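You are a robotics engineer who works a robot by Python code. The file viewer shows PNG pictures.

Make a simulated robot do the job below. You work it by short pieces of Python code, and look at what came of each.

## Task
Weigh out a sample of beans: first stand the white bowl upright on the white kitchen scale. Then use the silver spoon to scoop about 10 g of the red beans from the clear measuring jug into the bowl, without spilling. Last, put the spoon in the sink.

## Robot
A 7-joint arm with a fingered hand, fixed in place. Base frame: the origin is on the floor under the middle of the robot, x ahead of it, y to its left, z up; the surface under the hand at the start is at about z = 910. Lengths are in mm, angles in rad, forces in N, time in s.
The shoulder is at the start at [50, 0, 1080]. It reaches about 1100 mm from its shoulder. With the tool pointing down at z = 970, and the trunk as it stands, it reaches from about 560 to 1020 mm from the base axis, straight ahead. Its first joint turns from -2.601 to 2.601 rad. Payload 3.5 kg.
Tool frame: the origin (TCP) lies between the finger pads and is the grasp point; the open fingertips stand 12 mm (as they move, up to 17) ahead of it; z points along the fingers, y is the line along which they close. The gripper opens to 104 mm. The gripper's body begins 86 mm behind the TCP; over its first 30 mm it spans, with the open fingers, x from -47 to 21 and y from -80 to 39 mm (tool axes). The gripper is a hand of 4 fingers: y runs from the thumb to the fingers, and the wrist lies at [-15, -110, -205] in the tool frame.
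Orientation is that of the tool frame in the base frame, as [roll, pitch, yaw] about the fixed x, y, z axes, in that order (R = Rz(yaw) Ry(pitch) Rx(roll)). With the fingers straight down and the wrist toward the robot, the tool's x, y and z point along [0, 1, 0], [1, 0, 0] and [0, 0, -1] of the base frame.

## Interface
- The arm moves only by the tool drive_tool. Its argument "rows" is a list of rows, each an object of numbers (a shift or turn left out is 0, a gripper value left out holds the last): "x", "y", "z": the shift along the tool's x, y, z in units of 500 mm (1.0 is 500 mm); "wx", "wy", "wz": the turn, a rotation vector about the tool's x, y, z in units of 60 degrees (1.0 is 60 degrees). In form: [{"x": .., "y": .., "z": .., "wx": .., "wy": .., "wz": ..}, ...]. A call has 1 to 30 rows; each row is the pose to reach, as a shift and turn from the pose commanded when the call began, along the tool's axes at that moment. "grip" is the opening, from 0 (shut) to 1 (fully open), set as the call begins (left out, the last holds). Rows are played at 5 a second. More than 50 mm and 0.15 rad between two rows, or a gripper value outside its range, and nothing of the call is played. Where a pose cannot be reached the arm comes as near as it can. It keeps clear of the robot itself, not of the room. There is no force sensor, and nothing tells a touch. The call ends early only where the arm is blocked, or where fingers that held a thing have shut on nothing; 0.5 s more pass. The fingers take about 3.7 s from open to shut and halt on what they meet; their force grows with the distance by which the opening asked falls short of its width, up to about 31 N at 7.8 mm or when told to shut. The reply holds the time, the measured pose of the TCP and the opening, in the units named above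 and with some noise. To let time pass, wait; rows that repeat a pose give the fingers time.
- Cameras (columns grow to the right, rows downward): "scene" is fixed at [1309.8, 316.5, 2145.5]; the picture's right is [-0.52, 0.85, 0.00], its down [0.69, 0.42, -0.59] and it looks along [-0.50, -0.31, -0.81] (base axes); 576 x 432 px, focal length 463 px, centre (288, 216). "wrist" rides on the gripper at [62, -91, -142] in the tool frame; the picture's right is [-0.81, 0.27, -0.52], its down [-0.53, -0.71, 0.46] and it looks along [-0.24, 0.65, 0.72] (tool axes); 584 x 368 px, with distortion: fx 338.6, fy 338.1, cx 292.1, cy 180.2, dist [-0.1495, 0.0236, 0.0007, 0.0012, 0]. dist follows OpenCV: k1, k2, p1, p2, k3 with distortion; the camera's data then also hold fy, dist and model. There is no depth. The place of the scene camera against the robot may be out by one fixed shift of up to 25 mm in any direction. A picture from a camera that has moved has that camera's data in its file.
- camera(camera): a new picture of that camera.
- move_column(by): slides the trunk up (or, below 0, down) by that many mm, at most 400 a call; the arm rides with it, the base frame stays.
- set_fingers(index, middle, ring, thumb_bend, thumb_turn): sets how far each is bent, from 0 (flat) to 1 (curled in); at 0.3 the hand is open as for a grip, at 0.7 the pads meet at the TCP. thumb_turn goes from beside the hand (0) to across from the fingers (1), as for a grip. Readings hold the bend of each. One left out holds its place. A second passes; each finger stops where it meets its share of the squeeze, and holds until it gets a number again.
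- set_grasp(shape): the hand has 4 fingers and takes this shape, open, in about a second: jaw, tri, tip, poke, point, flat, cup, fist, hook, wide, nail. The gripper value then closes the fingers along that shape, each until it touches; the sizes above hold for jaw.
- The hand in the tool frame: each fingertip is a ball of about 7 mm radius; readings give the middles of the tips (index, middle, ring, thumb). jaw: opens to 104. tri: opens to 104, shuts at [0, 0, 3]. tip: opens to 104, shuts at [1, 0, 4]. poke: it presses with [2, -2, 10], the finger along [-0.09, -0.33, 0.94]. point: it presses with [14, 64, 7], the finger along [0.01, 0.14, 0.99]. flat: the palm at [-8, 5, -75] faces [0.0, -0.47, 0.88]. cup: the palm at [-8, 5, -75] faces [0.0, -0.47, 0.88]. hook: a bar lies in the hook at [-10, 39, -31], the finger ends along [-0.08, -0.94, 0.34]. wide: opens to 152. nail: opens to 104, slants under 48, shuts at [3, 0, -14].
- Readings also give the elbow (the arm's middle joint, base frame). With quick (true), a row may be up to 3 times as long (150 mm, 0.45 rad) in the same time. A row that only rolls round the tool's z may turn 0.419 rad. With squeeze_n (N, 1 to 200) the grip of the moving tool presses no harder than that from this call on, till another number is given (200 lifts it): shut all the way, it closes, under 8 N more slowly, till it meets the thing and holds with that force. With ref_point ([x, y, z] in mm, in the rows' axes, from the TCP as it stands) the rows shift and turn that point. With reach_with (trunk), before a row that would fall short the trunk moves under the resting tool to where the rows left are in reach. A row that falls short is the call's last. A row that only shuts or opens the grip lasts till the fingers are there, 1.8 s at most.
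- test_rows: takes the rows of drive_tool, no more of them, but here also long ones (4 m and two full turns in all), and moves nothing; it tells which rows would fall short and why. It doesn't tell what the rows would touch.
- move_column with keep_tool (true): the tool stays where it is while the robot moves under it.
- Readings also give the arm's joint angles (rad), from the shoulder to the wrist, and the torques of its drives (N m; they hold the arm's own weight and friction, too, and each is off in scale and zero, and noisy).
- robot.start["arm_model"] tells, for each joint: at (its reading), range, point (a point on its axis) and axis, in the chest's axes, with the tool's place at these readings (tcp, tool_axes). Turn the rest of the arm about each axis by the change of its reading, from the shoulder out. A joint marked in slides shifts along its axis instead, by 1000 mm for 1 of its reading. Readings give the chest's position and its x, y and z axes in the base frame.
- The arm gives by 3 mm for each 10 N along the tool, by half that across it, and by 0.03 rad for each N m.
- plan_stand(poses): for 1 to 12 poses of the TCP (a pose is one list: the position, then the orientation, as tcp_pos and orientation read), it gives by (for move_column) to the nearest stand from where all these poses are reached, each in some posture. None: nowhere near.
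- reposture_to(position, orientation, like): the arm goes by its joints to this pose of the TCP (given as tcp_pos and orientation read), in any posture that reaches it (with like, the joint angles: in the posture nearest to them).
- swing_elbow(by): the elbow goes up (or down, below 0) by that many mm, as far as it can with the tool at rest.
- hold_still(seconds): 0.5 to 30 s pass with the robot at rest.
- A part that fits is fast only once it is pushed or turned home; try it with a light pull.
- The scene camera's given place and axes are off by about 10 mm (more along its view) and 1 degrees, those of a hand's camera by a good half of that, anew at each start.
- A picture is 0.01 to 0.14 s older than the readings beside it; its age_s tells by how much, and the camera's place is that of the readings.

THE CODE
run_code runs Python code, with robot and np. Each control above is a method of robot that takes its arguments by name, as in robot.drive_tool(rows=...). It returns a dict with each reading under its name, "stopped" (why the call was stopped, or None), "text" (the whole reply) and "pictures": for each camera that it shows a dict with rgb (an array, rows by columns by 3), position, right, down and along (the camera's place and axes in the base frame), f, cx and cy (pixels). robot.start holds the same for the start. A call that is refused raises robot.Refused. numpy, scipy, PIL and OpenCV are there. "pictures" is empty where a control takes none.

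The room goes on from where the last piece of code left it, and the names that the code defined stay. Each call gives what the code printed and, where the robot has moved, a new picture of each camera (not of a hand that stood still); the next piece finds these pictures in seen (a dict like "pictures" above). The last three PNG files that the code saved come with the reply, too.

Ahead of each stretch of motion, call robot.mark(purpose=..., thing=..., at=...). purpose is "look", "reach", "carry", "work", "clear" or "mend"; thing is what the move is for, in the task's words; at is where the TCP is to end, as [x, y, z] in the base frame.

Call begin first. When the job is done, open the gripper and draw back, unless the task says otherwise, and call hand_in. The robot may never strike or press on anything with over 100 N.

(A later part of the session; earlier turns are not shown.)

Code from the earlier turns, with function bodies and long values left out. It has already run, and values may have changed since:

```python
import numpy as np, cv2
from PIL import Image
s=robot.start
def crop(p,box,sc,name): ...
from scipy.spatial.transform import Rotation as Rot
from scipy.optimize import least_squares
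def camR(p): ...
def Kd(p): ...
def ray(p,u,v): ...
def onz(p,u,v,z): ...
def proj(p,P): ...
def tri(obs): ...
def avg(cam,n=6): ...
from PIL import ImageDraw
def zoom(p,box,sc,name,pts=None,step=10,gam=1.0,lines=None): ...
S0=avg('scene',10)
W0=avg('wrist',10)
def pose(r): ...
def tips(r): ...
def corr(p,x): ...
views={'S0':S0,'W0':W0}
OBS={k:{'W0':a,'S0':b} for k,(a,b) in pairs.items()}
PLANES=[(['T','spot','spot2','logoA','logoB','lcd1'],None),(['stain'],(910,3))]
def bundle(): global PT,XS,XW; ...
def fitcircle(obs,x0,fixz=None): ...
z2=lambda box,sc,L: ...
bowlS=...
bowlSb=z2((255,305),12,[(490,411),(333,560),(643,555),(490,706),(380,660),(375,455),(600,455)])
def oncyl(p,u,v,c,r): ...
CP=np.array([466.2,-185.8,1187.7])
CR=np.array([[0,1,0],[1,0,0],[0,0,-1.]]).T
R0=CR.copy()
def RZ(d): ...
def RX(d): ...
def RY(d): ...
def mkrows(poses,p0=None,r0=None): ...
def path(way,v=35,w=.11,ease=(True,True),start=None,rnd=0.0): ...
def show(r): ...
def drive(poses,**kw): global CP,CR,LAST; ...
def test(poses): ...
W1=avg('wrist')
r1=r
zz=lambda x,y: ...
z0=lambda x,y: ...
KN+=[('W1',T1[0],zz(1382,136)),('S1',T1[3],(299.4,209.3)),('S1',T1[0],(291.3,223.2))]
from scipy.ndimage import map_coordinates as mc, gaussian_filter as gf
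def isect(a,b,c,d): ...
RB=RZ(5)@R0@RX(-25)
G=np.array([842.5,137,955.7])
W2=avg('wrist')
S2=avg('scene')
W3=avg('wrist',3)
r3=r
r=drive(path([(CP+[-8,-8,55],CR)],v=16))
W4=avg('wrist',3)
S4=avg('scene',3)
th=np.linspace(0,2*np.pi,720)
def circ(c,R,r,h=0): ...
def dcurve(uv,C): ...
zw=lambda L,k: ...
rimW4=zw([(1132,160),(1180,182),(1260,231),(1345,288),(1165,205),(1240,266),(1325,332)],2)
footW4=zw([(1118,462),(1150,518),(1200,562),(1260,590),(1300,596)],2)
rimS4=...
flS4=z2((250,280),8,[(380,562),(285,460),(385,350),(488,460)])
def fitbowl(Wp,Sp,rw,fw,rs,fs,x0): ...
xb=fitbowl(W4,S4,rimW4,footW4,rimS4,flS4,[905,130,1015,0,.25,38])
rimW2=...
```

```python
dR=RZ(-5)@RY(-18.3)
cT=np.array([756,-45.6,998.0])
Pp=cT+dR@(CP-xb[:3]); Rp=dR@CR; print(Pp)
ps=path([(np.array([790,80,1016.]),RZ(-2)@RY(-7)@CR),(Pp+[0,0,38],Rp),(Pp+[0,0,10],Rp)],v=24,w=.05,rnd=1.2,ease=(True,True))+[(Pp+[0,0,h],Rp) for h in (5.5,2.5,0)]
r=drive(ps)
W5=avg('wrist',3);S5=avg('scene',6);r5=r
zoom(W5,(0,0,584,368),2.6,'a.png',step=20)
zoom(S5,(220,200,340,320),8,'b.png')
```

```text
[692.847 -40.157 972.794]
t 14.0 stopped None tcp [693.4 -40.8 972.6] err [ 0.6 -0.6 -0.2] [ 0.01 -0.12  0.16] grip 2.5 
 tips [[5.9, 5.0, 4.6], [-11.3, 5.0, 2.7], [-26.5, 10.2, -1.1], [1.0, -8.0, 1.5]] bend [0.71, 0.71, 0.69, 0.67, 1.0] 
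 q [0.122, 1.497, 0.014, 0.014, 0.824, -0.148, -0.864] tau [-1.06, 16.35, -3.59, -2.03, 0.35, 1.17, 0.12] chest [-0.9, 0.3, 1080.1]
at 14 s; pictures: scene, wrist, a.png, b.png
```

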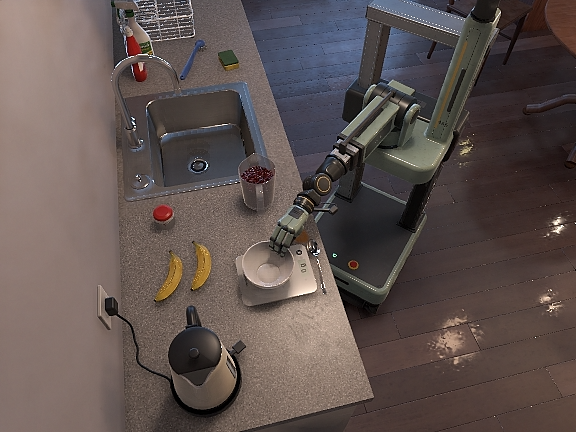

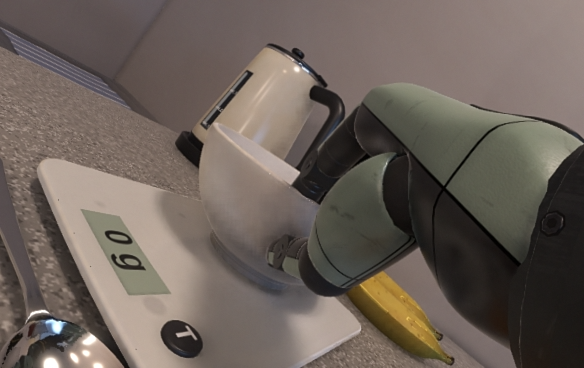

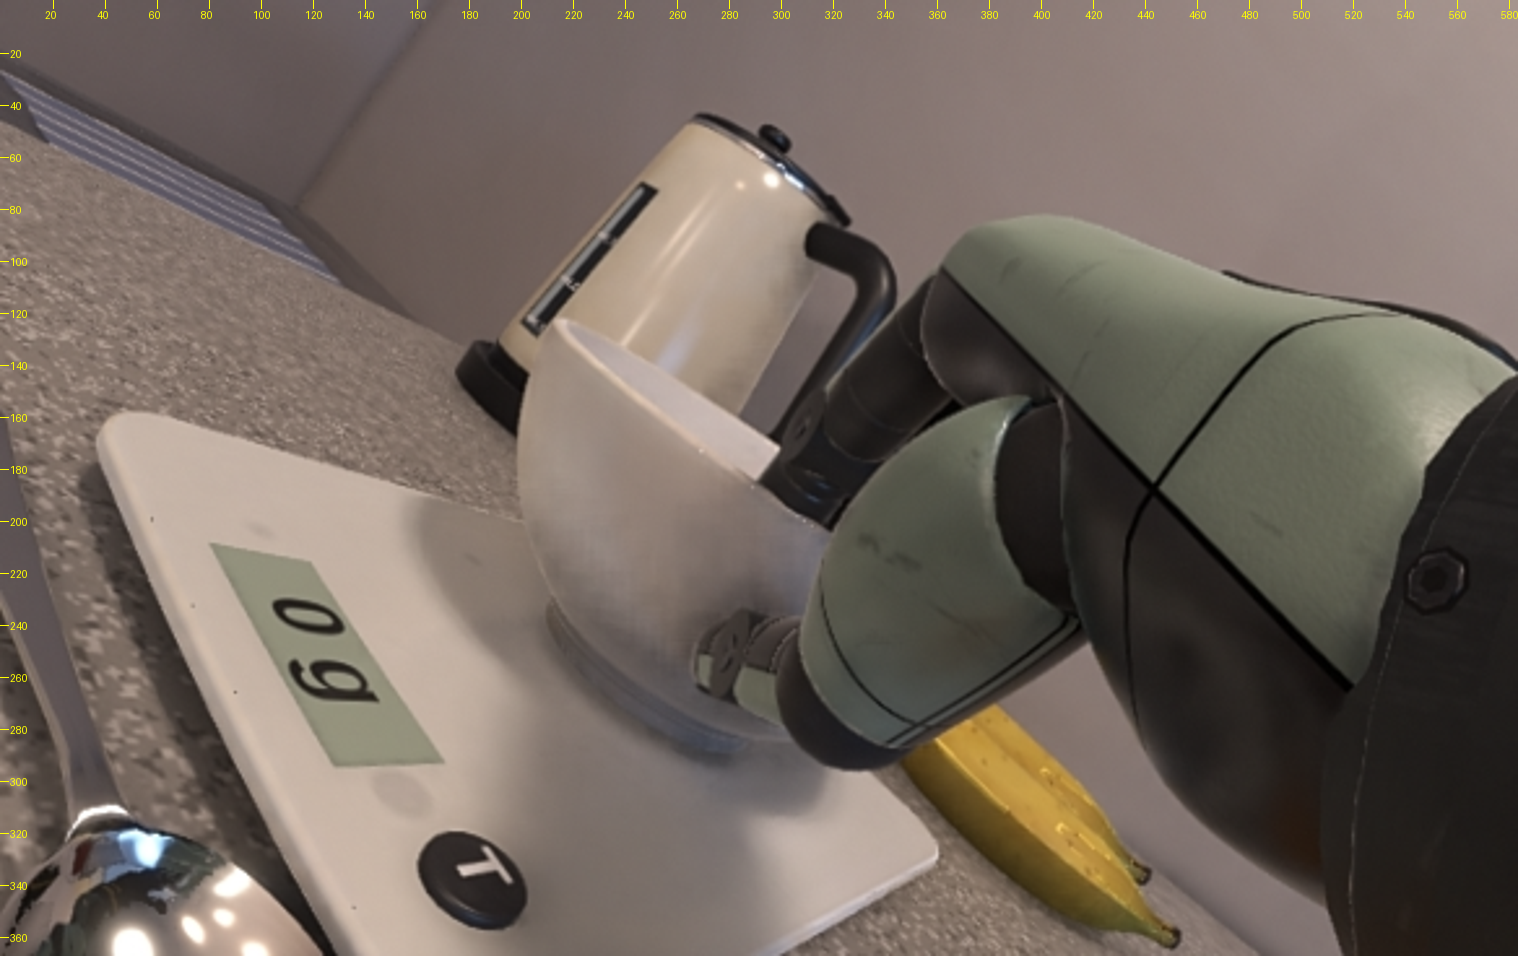

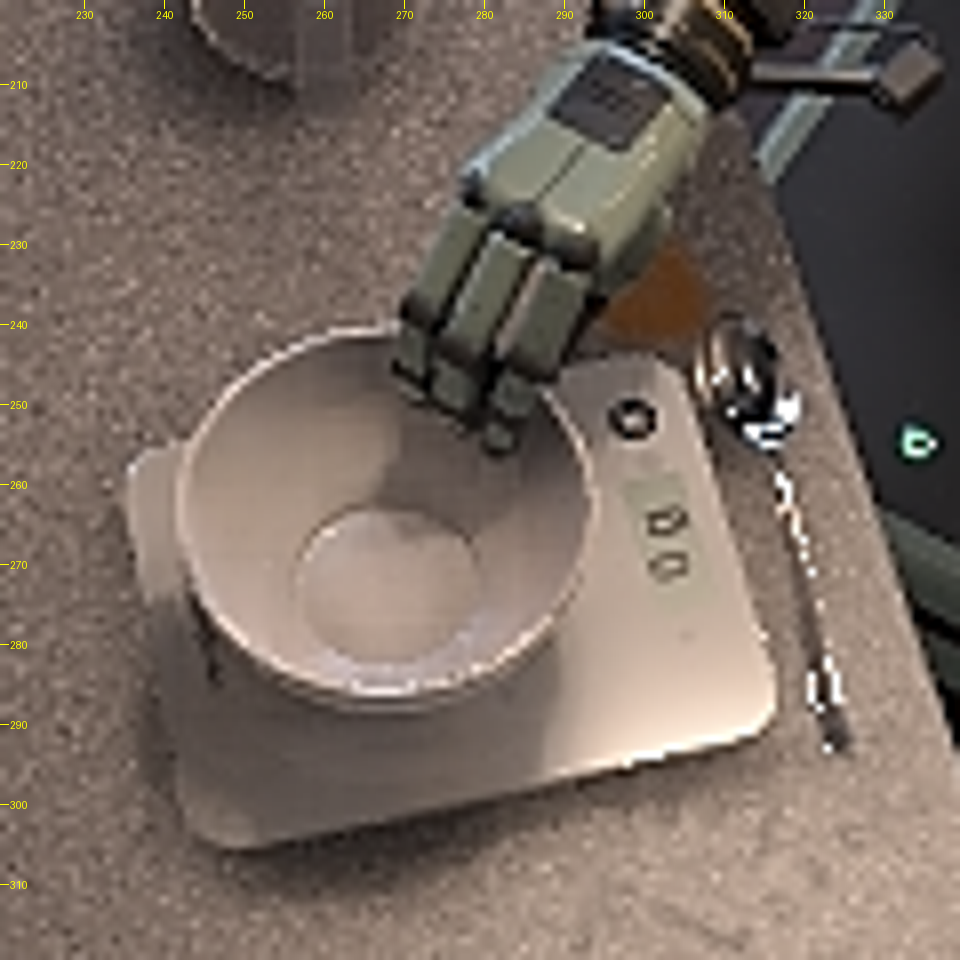

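```python
r=drive([(CP-[0,0,1.2],CR),(CP-[0,0,2.2],CR)])
W6=avg('wrist',3);r6=r
zoom(W6,(0,100,380,368),4,'a.png',step=20)
zoom(W5,(0,140,220,368),6,'b.png',step=10)
```

```text
t 14.6 stopped None tcp [693.  -40.6 970.8] err [ 0.2 -0.4  0.2] [ 0.01 -0.12  0.16] grip 2.5 
 tips [[5.9, 5.0, 4.6], [-11.3, 5.0, 2.7], [-26.5, 10.2, -1.1], [1.0, -8.0, 1.5]] bend [0.71, 0.71, 0.69, 0.67, 1.0] 
 q [0.12, 1.492, 0.014, 0.014, 0.843, -0.143, -0.883] tau [-0.85, 15.34, -3.66, -1.31, 0.4, 1.21, 0.18] chest [-0.9, 0.2, 1080.1]
at 15 s; pictures: scene, wrist, a.png, b.png
```

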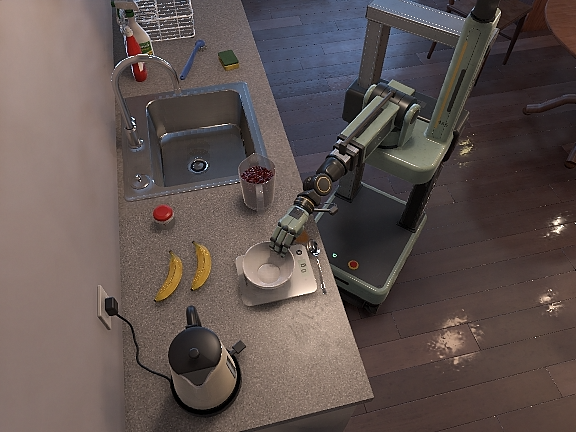

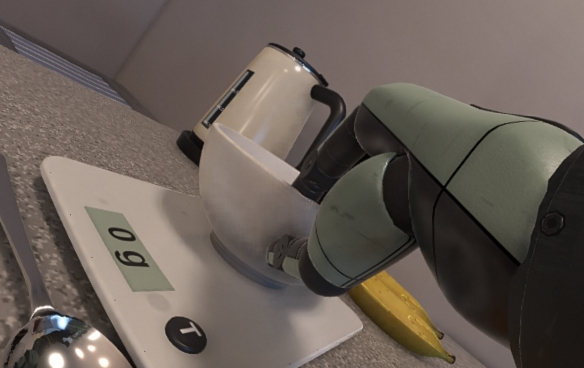

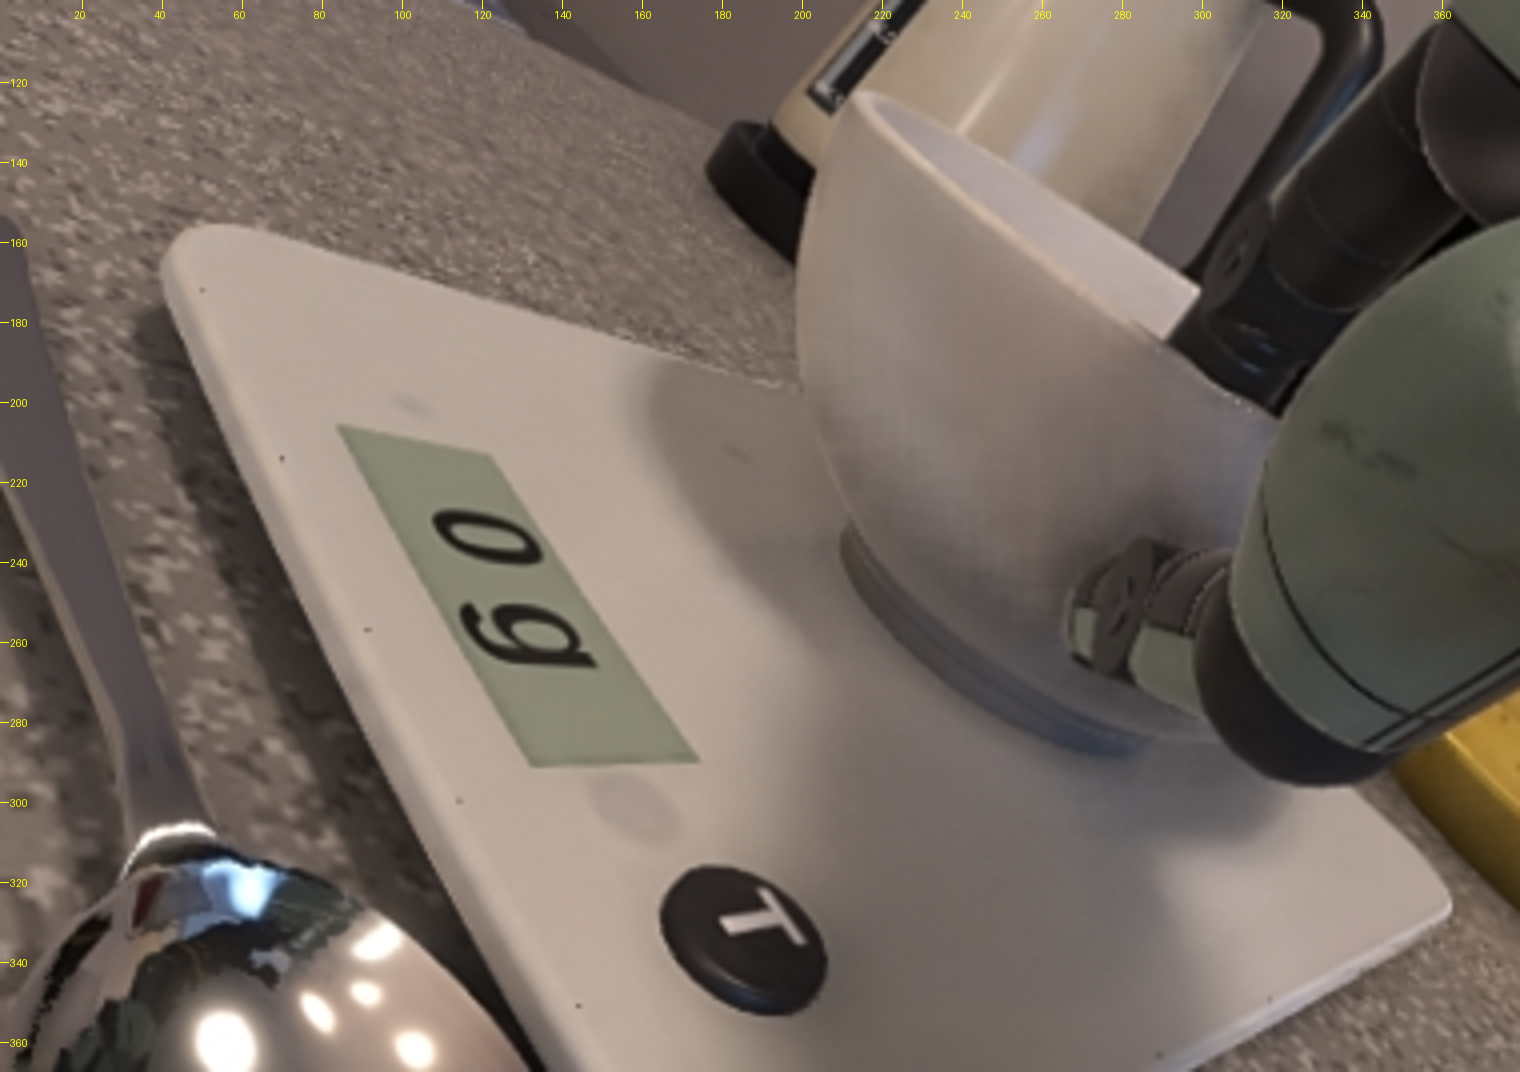

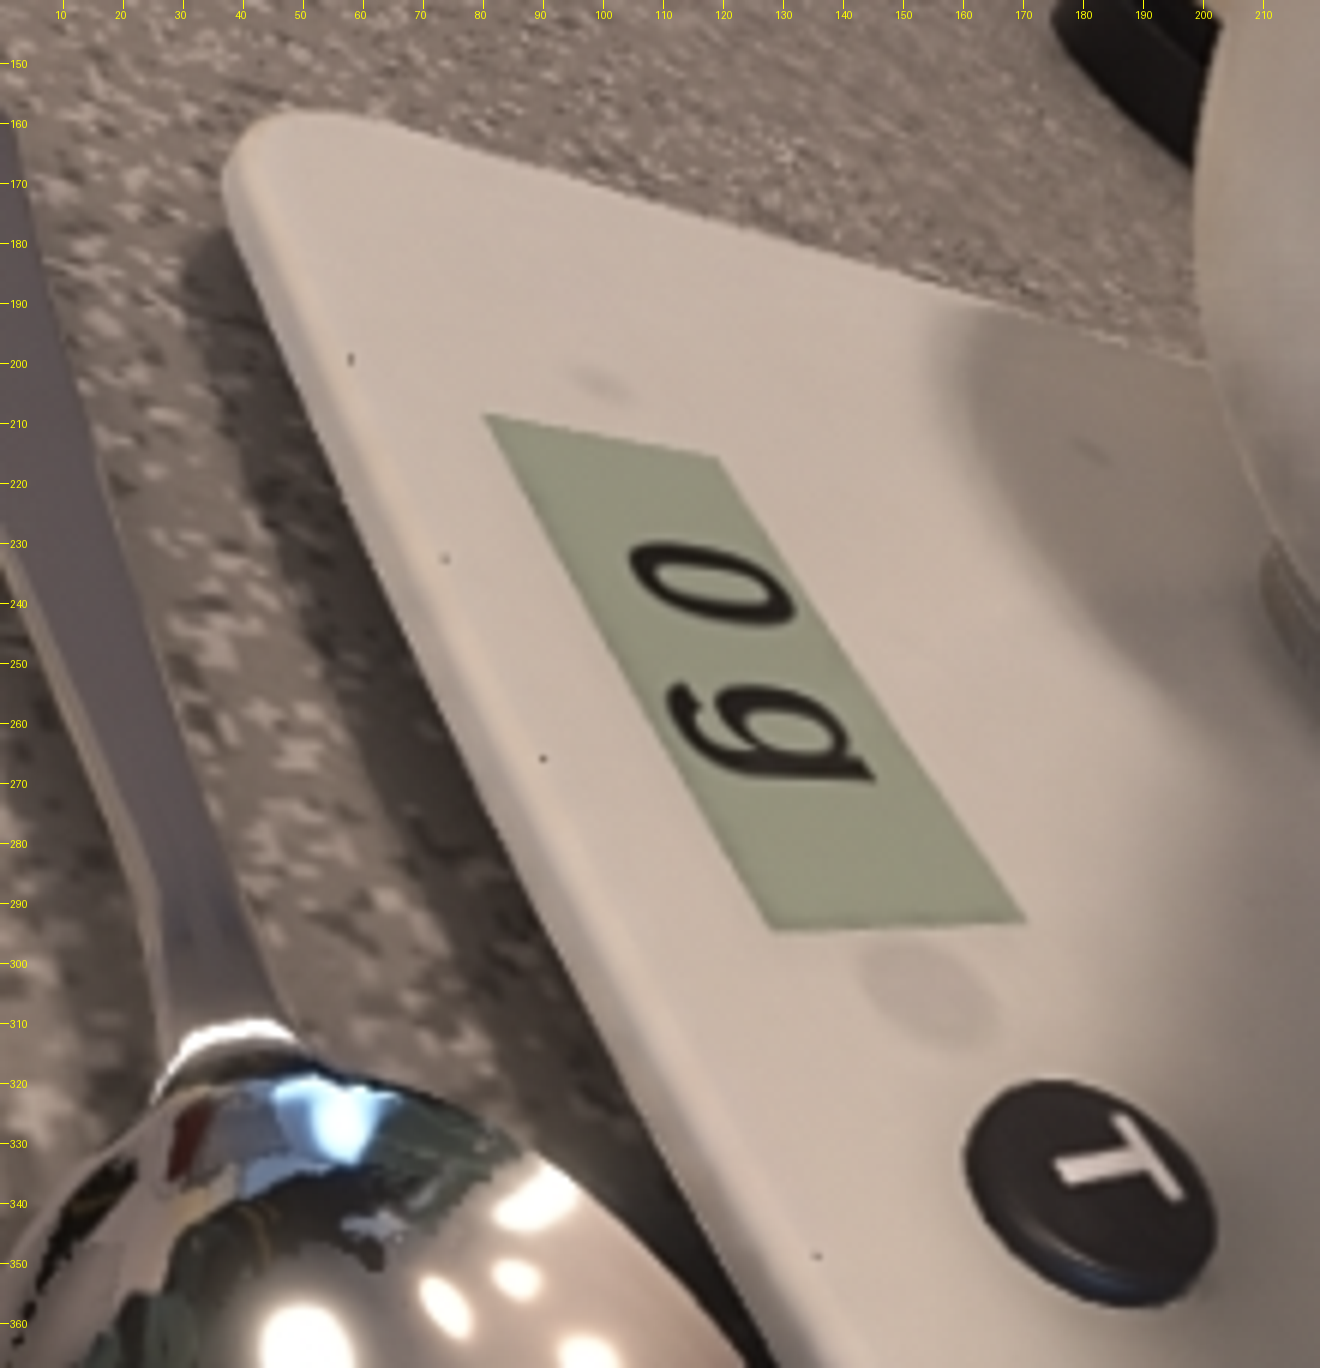

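```python
views.update(W5=W5)
z5=lambda x,y:z2((0,140),6,[(x,y)])[0]
for n,xy in dict(lcd2=(482,413),lcd3=(718,457),lcd1=(1028,922),lcd4=(773,932),spot2=(598,383),spot=(1090,451)).items(): OBS[n]['W5']=z5(*xy)
OBS['ban1']['W5']=(450.3,360);OBS['ban2']['W5']=(439,335.5)
OBS['root']={'W0':z0(200,545),'W1':zz(232,827),'W5':z5(235,1022)}
PLANES[0]=([n for n in PLANES[0][0] if n!='T'],None)
bundle()
r=drive([(CP-[0,0,1.5],CR)])
W6=avg('wrist',2);r6=r
zoom(W6,(0,100,380,368),3,'a.png',step=20)
```

```text
cost 26.17641895404579 151 
S [35.021  3.027  1.229 -0.003  0.001 -0.002] [7.941 6.646 3.747 0.005 0.006 0.002] 
W [ 1.838  1.206 -4.703  0.001  0.011 -0.   ] [0.47  0.608 1.122 0.002 0.002 0.001]
T [643.  -12.1 927.5] [1.2 0.6 1.4]
spot [767.5   8.  928. ] [1.2 0.6 0.5]
spot2 [712.   52.1 927.8] [1.2 0.6 0.5]
logoA [821.9 -82.3 928.1] [1.6 0.9 0.6]
logoB [ 794.3 -110.5  928.2] [1.6 0.9 0.6]
stain [579.4 -53.2 907.8] [1.3 0.9 1.3]
sp_end [716.7 121.2 912.4] [1.5 0.9 1.7]
sp_tip [577.1  -5.2 923. ] [1.4 1.  1.8]
lcd1 [669.   -2.8 928. ] [1.1 0.5 0.5]
sockA [1141.8 -261.4 1124.9] [2.2 1.3 1.7]
sockB [1084.4 -318.5 1125.6] [2.1 1.3 1.6]
sockC [1142.8 -261.8 1044.1] [2.1 1.3 1.8]
lever [987.3   9.1 950.7] [1.8 0.8 1.2]
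lcd2 [694.5  56.1 927.9] [1.1 0.6 0.5]
lcd3 [711.1  39.2 928.2] [1.2 0.6 0.5]
lcd4 [651.7  13.9 928.1] [1.1 0.5 0.6]
corner [905.  367.7 907.5] [1.7 1.3 1.2]
ban1 [ 783.8 -312.7  931.3] [1.4 1.4 1. ]
ban2 [ 849.2 -349.3  932.1] [1.5 1.5 1.1]
root [624.4  37.3 924.5] [1.2 0.6 0.8]
t 15.1 stopped None tcp [693.3 -39.8 969.2] err [0.5 0.4 0.1] [0.06 0.   0.19] grip 2.5 
 tips [[5.9, 5.0, 4.6], [-10.9, 4.9, 3.7], [-26.5, 10.2, -1.1], [1.0, -8.0, 1.5]] bend [0.7, 0.71, 0.69, 0.67, 1.0] 
 q [0.122, 1.489, 0.014, 0.014, 0.876, -0.14, -0.916] tau [-1.0, 13.54, -4.04, -1.83, 0.26, 0.78, 0.14] chest [-1.1, 0.3, 1080.2]
at 15 s; pictures: scene, wrist, a.png
```

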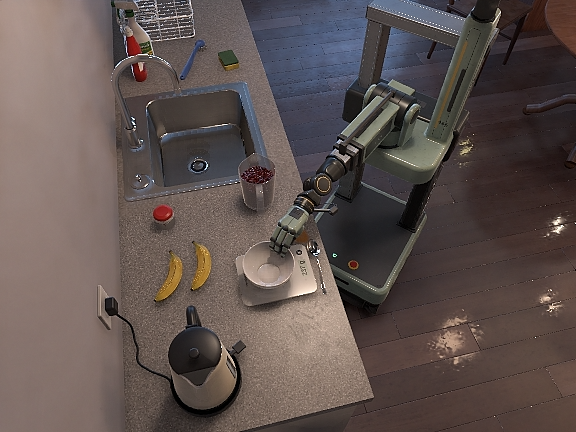

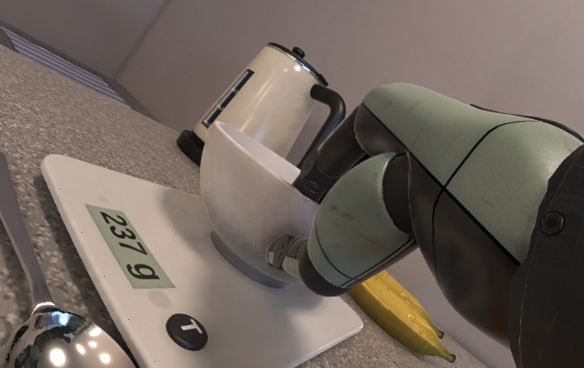

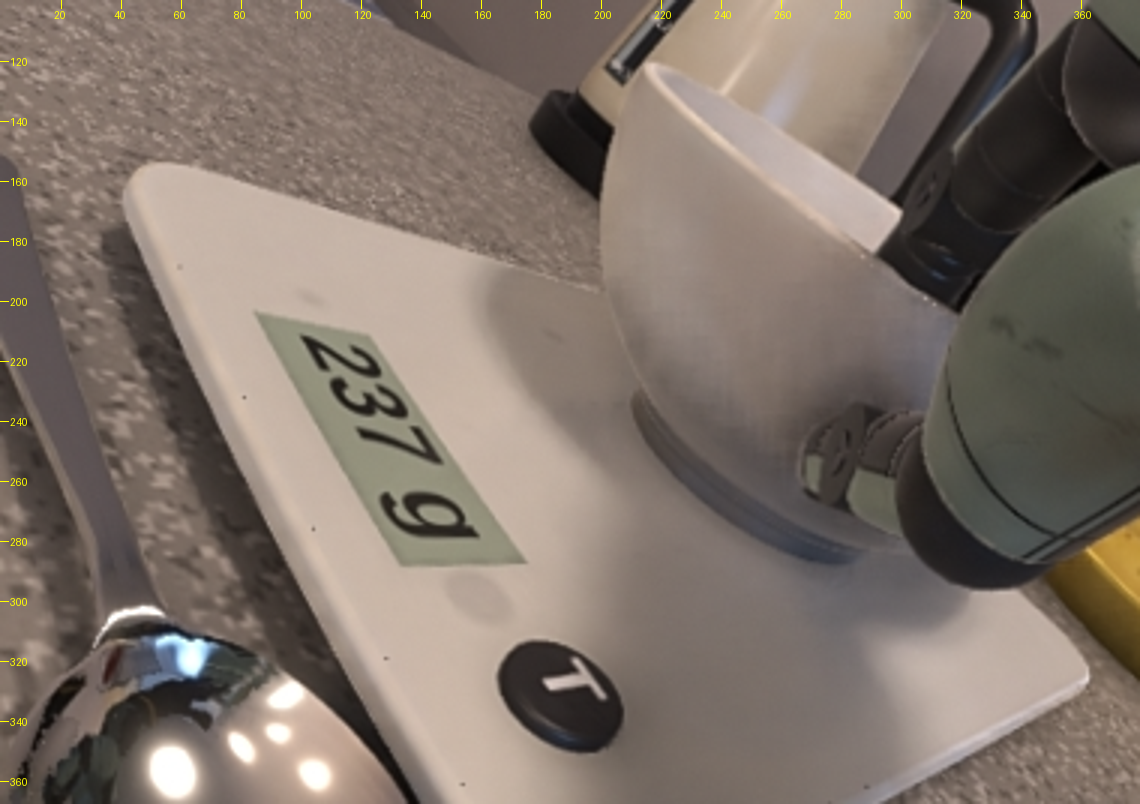

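```python
views.update(W2=W2,W4=W4,W6=W6)
DV={}
def V(k): 
    p=corr(views[k],XS if k[0]=='S' else XW)
    return corr(p,DV[k]) if k in DV else p
def ortho(p,c,half,res,z,ang=0):
    hx,hy=(half,half) if np.isscalar(half) else half
    a,b=np.meshgrid(np.arange(-hx,hx+1e-6,res),np.arange(hy,-hy-1e-6,-res))
    ca,sa=np.cos(np.radians(ang)),np.sin(np.radians(ang))
    P=np.c_[c[0]+a.ravel()*ca-b.ravel()*sa,c[1]+a.ravel()*sa+b.ravel()*ca,np.full(a.size,z)]
    uv=proj(p,P).astype(np.float32)
    return cv2.remap(p['rgb'],uv[:,0].reshape(a.shape),uv[:,1].reshape(a.shape),cv2.INTER_CUBIC)
HAND=np.array([(225,368),(245,280),(275,190),(315,115),(370,75),(584,110),(584,368)],np.float32)
def vis(p,P):
    c=(P-p['position'])@camR(p)
    if c[2]<20 or np.hypot(c[0],c[1])/c[2]>1.25: return False
    u,v=proj(p,P)[0]; return 12<u<570 and 12<v<356 and cv2.pointPolygonTest(HAND,(float(u),float(v)),True)<-14
def match(a,b,P,half=13,sr=5,res=.5):
    g=lambda im:(lambda x:gf(x,1.2)-gf(x,7))(im.astype(np.float32).mean(2))
    A=g(ortho(a,P,half,res,P[2]));B=g(ortho(b,P,half+sr,res,P[2]))
    m=cv2.matchTemplate(B,A,cv2.TM_CCOEFF_NORMED);j,i=np.unravel_index(m.argmax(),m.shape)
    if not(0<i<m.shape[1]-1 and 0<j<m.shape[0]-1):return None
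    f=lambda l,c,r:.5*(l-r)/(l-2*c+r)
    m2=m.copy();m2[max(0,j-4):j+5,max(0,i-4):i+5]=-1
    if m.max()<.6 or m.max()-m2.max()<.22:return None
    return P+np.array([(i+f(*m[j,i-1:i+2]))*res-sr,-((j+f(*m[j-1:j+2,i]))*res-sr),0])
MT=[];ZC=908.
def addmatches(ka,kb,step=24,mx=45):
    a,b=V(ka),V(kb);out=[]
    for x in np.arange(440,1050,step):
        for y in np.arange(-330,370,step):
            P=np.array([x,y,ZC])
            if (x-489)*.703-(y+45)*.711<14 or not(vis(a,P) and vis(b,P)):continue
            Q=match(a,b,P)
            if Q is not None: out.append((ka,proj(a,P)[0],kb,proj(b,Q)[0]))
    print(ka,kb,len(out));MT.extend([out[i] for i in np.unique(np.linspace(0,len(out)-1,mx).astype(int))] if out else [])
for a,b in [('W0','W1'),('W1','W2'),('W1','W4'),('W2','W4'),('W1','W6'),('W4','W6'),('W0','W2')]: addmatches(a,b)
z6=lambda x,y:z2((0,100),3,[(x,y)])[0]
for n,xy in dict(lcd2=(254,311),lcd3=(371,335),lcd1=(527,562),lcd4=(400,566)).items(): OBS[n]['W6']=z6(*xy)
OBS['corner']['W2']=(7.5,58)
def rays(p,uv):
    K,d=Kd(p);x=cv2.undistortPointsIter(np.array(uv,float)[:,None],K,d,None,None,(3,100,1e-9))[:,0] if hasattr(cv2,'undistortPointsIter') else cv2.undistortPoints(np.array(uv,float)[:,None],K,d,criteria=(3,100,1e-9))[:,0]
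    return np.c_[x,np.ones(len(x))]
print('undist check',proj(W6,W6['position']+200*ray(W6,10,340)),hasattr(cv2,'undistortPointsIter'))
def ray(p,u,v):
    r=camR(p)@rays(p,[(u,v)])[0];return r/np.linalg.norm(r)
def bundle2():
    global XS,XW,PT,ZC
    names=list(OBS);wk=[k for k in views if k[0]=='W']
    P0=np.array([tri([(V(v),*uv) for v,uv in OBS[n].items()])[0] for n in names])
    ia=np.array([wk.index(m[0]) for m in MT]);ib=np.array([wk.index(m[2]) for m in MT])
    ra=rays(W0,[m[1] for m in MT]);rb=rays(W0,[m[3] for m in MT]);n0=13+6*len(wk)
    def res(x):
        D=x[13:n0].reshape(-1,6)
        Vs={k:corr(p,x[:6]) if k[0]=='S' else corr(corr(p,x[6:12]),D[wk.index(k)]) for k,p in views.items()}
        P=dict(zip(names,x[n0:].reshape(-1,3)))
        r=[x[:3]/17,x[3:6]/.015,x[6:9]/5,x[9:12]/.009,(D/[.4,.4,.4,.002,.002,.002]).ravel()]
        for n in names:
            for v,uv in OBS[n].items(): r.append((proj(Vs[v],P[n])[0]-uv)/(.5 if n not in('root','sp_end','sp_tip','stain','lever','ban1','ban2') else 1.2))
        for v,X,uv in KN: r.append((proj(Vs[v] if v[0]=='S' else corr(views[v],x[6:12]),X)[0]-uv)/.6)
        zz=np.array([P[n][2] for n in PLANES[0][0]]); r.append((zz-zz.mean())/.4)
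        r.append([(P[n][2]-x[12])/.5 for n in PLANES[1][0]])
        Rs=np.array([camR(Vs[k]) for k in wk]);Os=np.array([Vs[k]['position'] for k in wk])
        da=np.einsum('nij,nj->ni',Rs[ia],ra);db=np.einsum('nij,nj->ni',Rs[ib],rb)
        A=Os[ia]+da*((x[12]-Os[ia][:,2])/da[:,2])[:,None];B=Os[ib]+db*((x[12]-Os[ib][:,2])/db[:,2])[:,None]
        r.append(((A-B)[:,:2]/.35).ravel())
        return np.concatenate(r)
    o=least_squares(res,np.r_[XS,XW,ZC,np.array([DV.get(k,np.zeros(6)) for k in wk]).ravel(),P0.ravel()],x_scale='jac',loss='soft_l1',f_scale=1.5,max_nfev=25)
    XS,XW,ZC=o.x[:6],o.x[6:12],o.x[12]; PT=dict(zip(names,o.x[n0:].reshape(-1,3)));DV.update(zip(wk,o.x[13:n0].reshape(-1,6)))
    sd=np.sqrt(np.diag(np.linalg.inv(o.jac.T@o.jac)))
    print('cost',o.cost,len(o.fun),'\nS',XS,'\nW',XW,sd[6:12],'ZC',ZC,sd[12]);print(DV)
    for i,n in enumerate(names):
        if n in('lcd1','sp_end','root','sp_tip','T'):print(n,PT[n].round(1),sd[n0+3*i:n0+3+3*i].round(1))
bundle2()
```

```text
W0 W1 60
W1 W2 39
W1 W4 39
W2 W4 52
W1 W6 27
W4 W6 13
W0 W2 6
undist check [[ 10.036 340.02 ]] True
cost 42.85030441298332 624 
S [26.069  0.326  5.711 -0.005  0.007 -0.005] 
W [ 3.679  0.649 -1.909 -0.001  0.003  0.007] [0.389 0.428 0.932 0.002 0.001 0.001] ZC 910.191495074608 0.49946813082850383
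{'W0': array([ 0.011,  0.118, -0.218,  0.001,  0.   ,  0.001]), 'W1': array([ 0.538,  0.192,  0.886, -0.   ,  0.001,  0.   ]), 'W5': array([-0.935, -0.209, -0.357,  0.   , -0.001,  0.001]), 'W2': array([ 0.245,  0.943, -0.56 , -0.   ,  0.   , -0.002]), 'W4': array([-0.465, -0.526,  0.602,  0.   , -0.   , -0.   ]), 'W6': array([ 0.322, -0.347, -0.016, -0.   ,  0.001, -0.   ])}
T [644.  -11.3 929.1] [1.  0.6 1.4]
sp_end [717.3 121.  915. ] [2.2 1.5 3.1]
sp_tip [578.1  -4.1 924.6] [2.3 1.8 4. ]
lcd1 [670.2  -1.9 928.8] [0.9 0.5 0.6]
root [626.   37.8 925.5] [1.6 0.7 1.5]
at 15 s; pictures: none, as the robot has not moved
```

```python
SPA=41.9;SP0=np.array([647.7,58.5])
ims=[ortho(V(k),SP0,(110,28),1/7,920,SPA) for k in ('W0','W1','W6','S0')]
im=Image.fromarray(np.vstack(ims));d=ImageDraw.Draw(im)
for s_ in range(-100,101,20): d.text(((s_+110)*7,2),str(s_),fill='yellow')
for i in range(4):
    for t in range(-20,21,10):
        y=i*ims[0].shape[0]+(28-t)*7
        for s_ in range(-100,101,20): d.point([((s_+110)*7+a,y+b) for a in(0,1) for b in(0,1)],fill='lime')
        d.text((2,y-5),str(t),fill='yellow')
im.save('a.png')
ea=np.array([np.cos(np.radians(SPA)),np.sin(np.radians(SPA)),0]);et=np.array([-ea[1],ea[0],0])
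def st(P): d=np.array(P)-np.r_[SP0,0]; return np.array([d@ea,d@et,d[...,2]]).T
for k in ('W0','W1','W6','S0'):print(k,st(V(k)['position']))
print(ims[0].shape)
```

```text
W0 [-327.312   44.889 1333.303]
W1 [-112.725   55.82  1236.592]
W6 [-114.868   52.199 1011.559]
S0 [ 666.742 -223.938 2140.688]
(393, 1541, 3)
at 15 s; pictures: a.png
```

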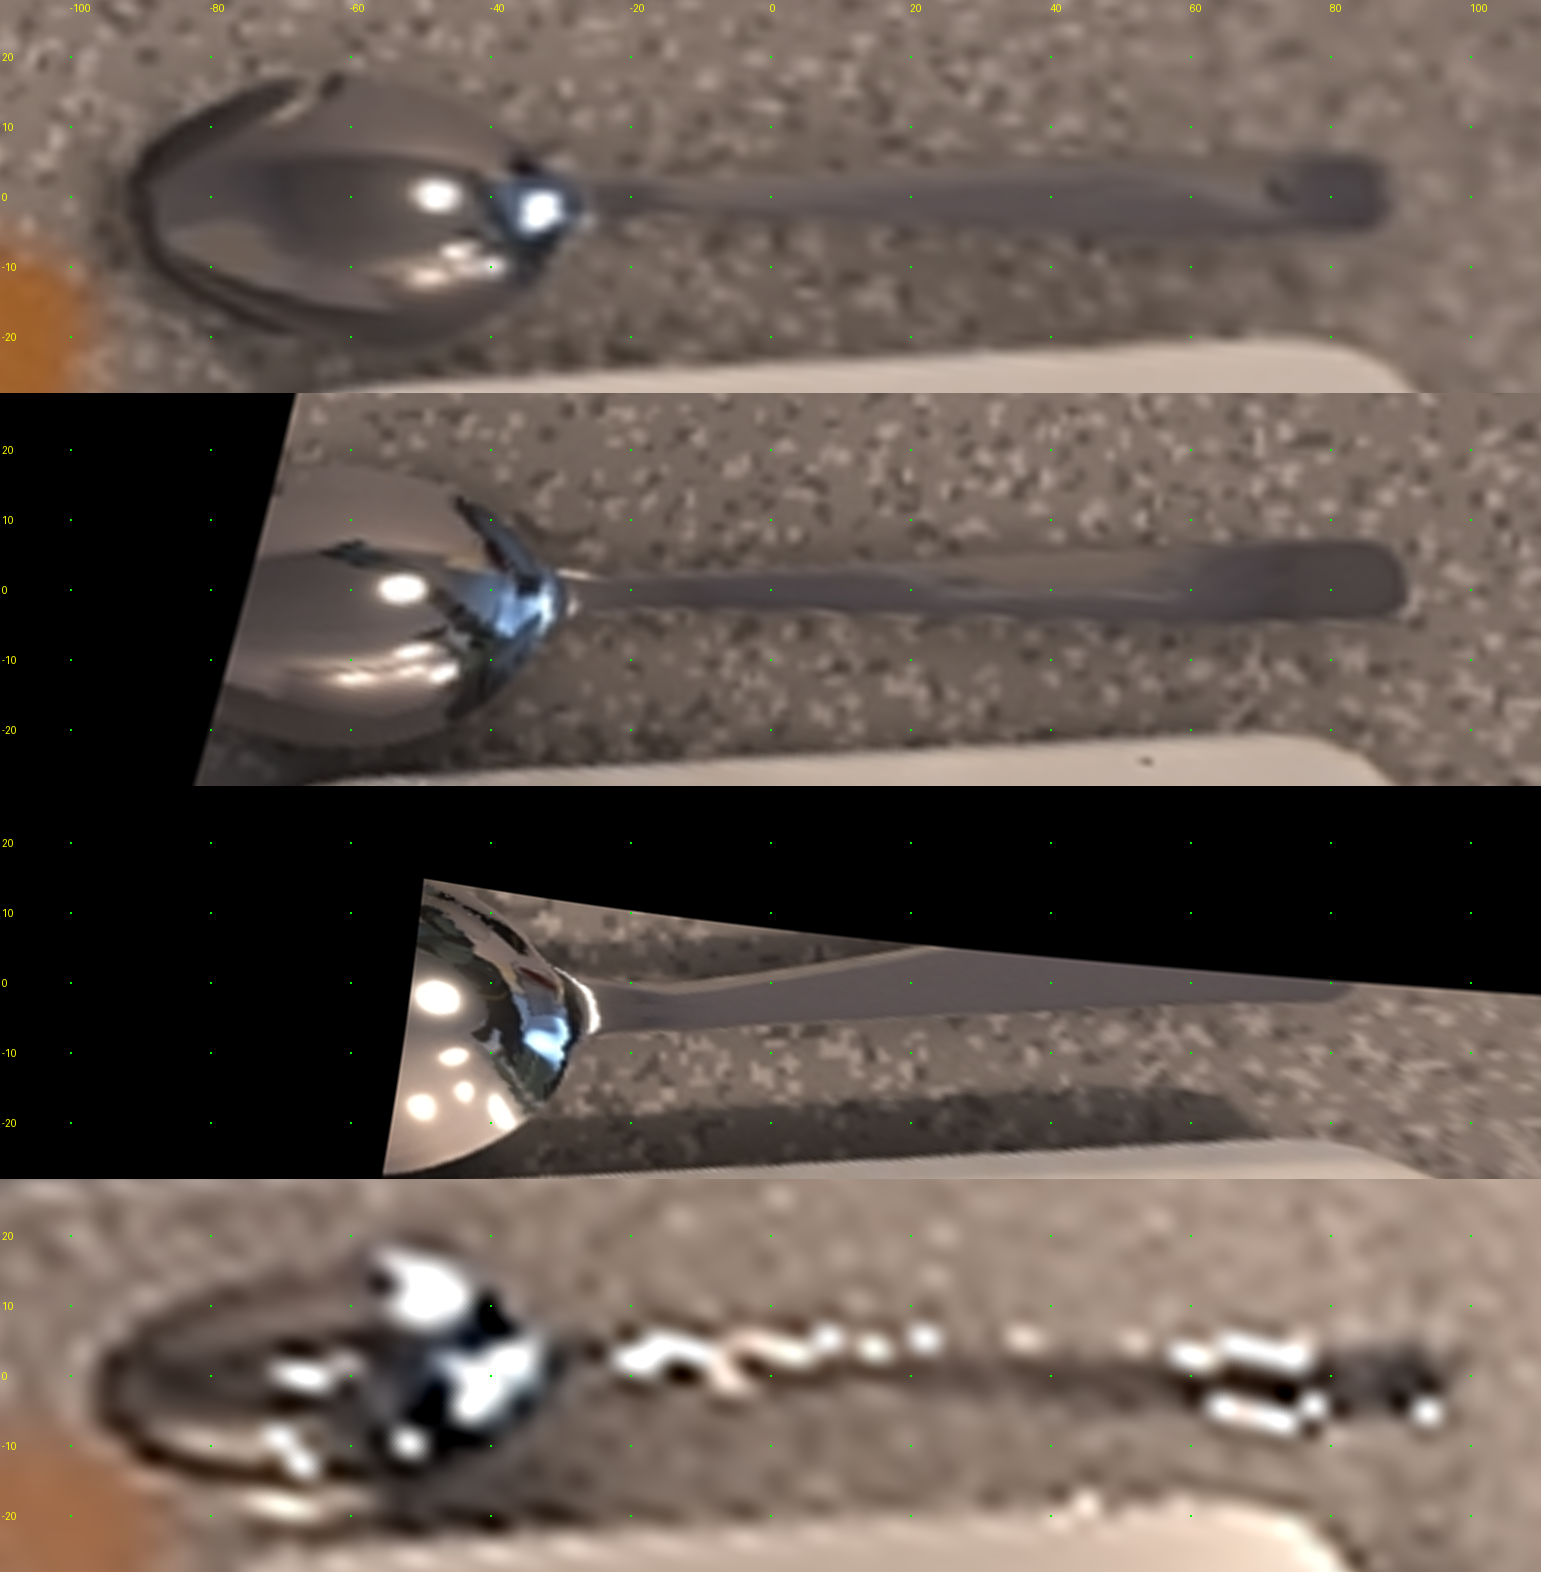

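```python
def toolcam(p,r):
    P,R=pose(r);q=corr(p,XW);q['position']=R.T@(q['position']-P)
    for k in('right','down','along'):q[k]=R.T@q[k]
    return q
TC=toolcam(W0,s);print(TC['position'],camR(TC))
out=[]
for i,(p,rr) in enumerate([(W0,s),(W1,r1),(W3,r3)]):
    zoom(p,(215,95,385,368),5.5,'abc'[i]+'.png',pts=proj(TC,rr['fingertips']),gam=.55)
```

```text
[  59.158  -91.78  -145.547] [[-0.813 -0.528 -0.247]
 [ 0.269 -0.716  0.644]
 [-0.517  0.457  0.724]]
at 15 s; pictures: a.png, b.png, c.png
```

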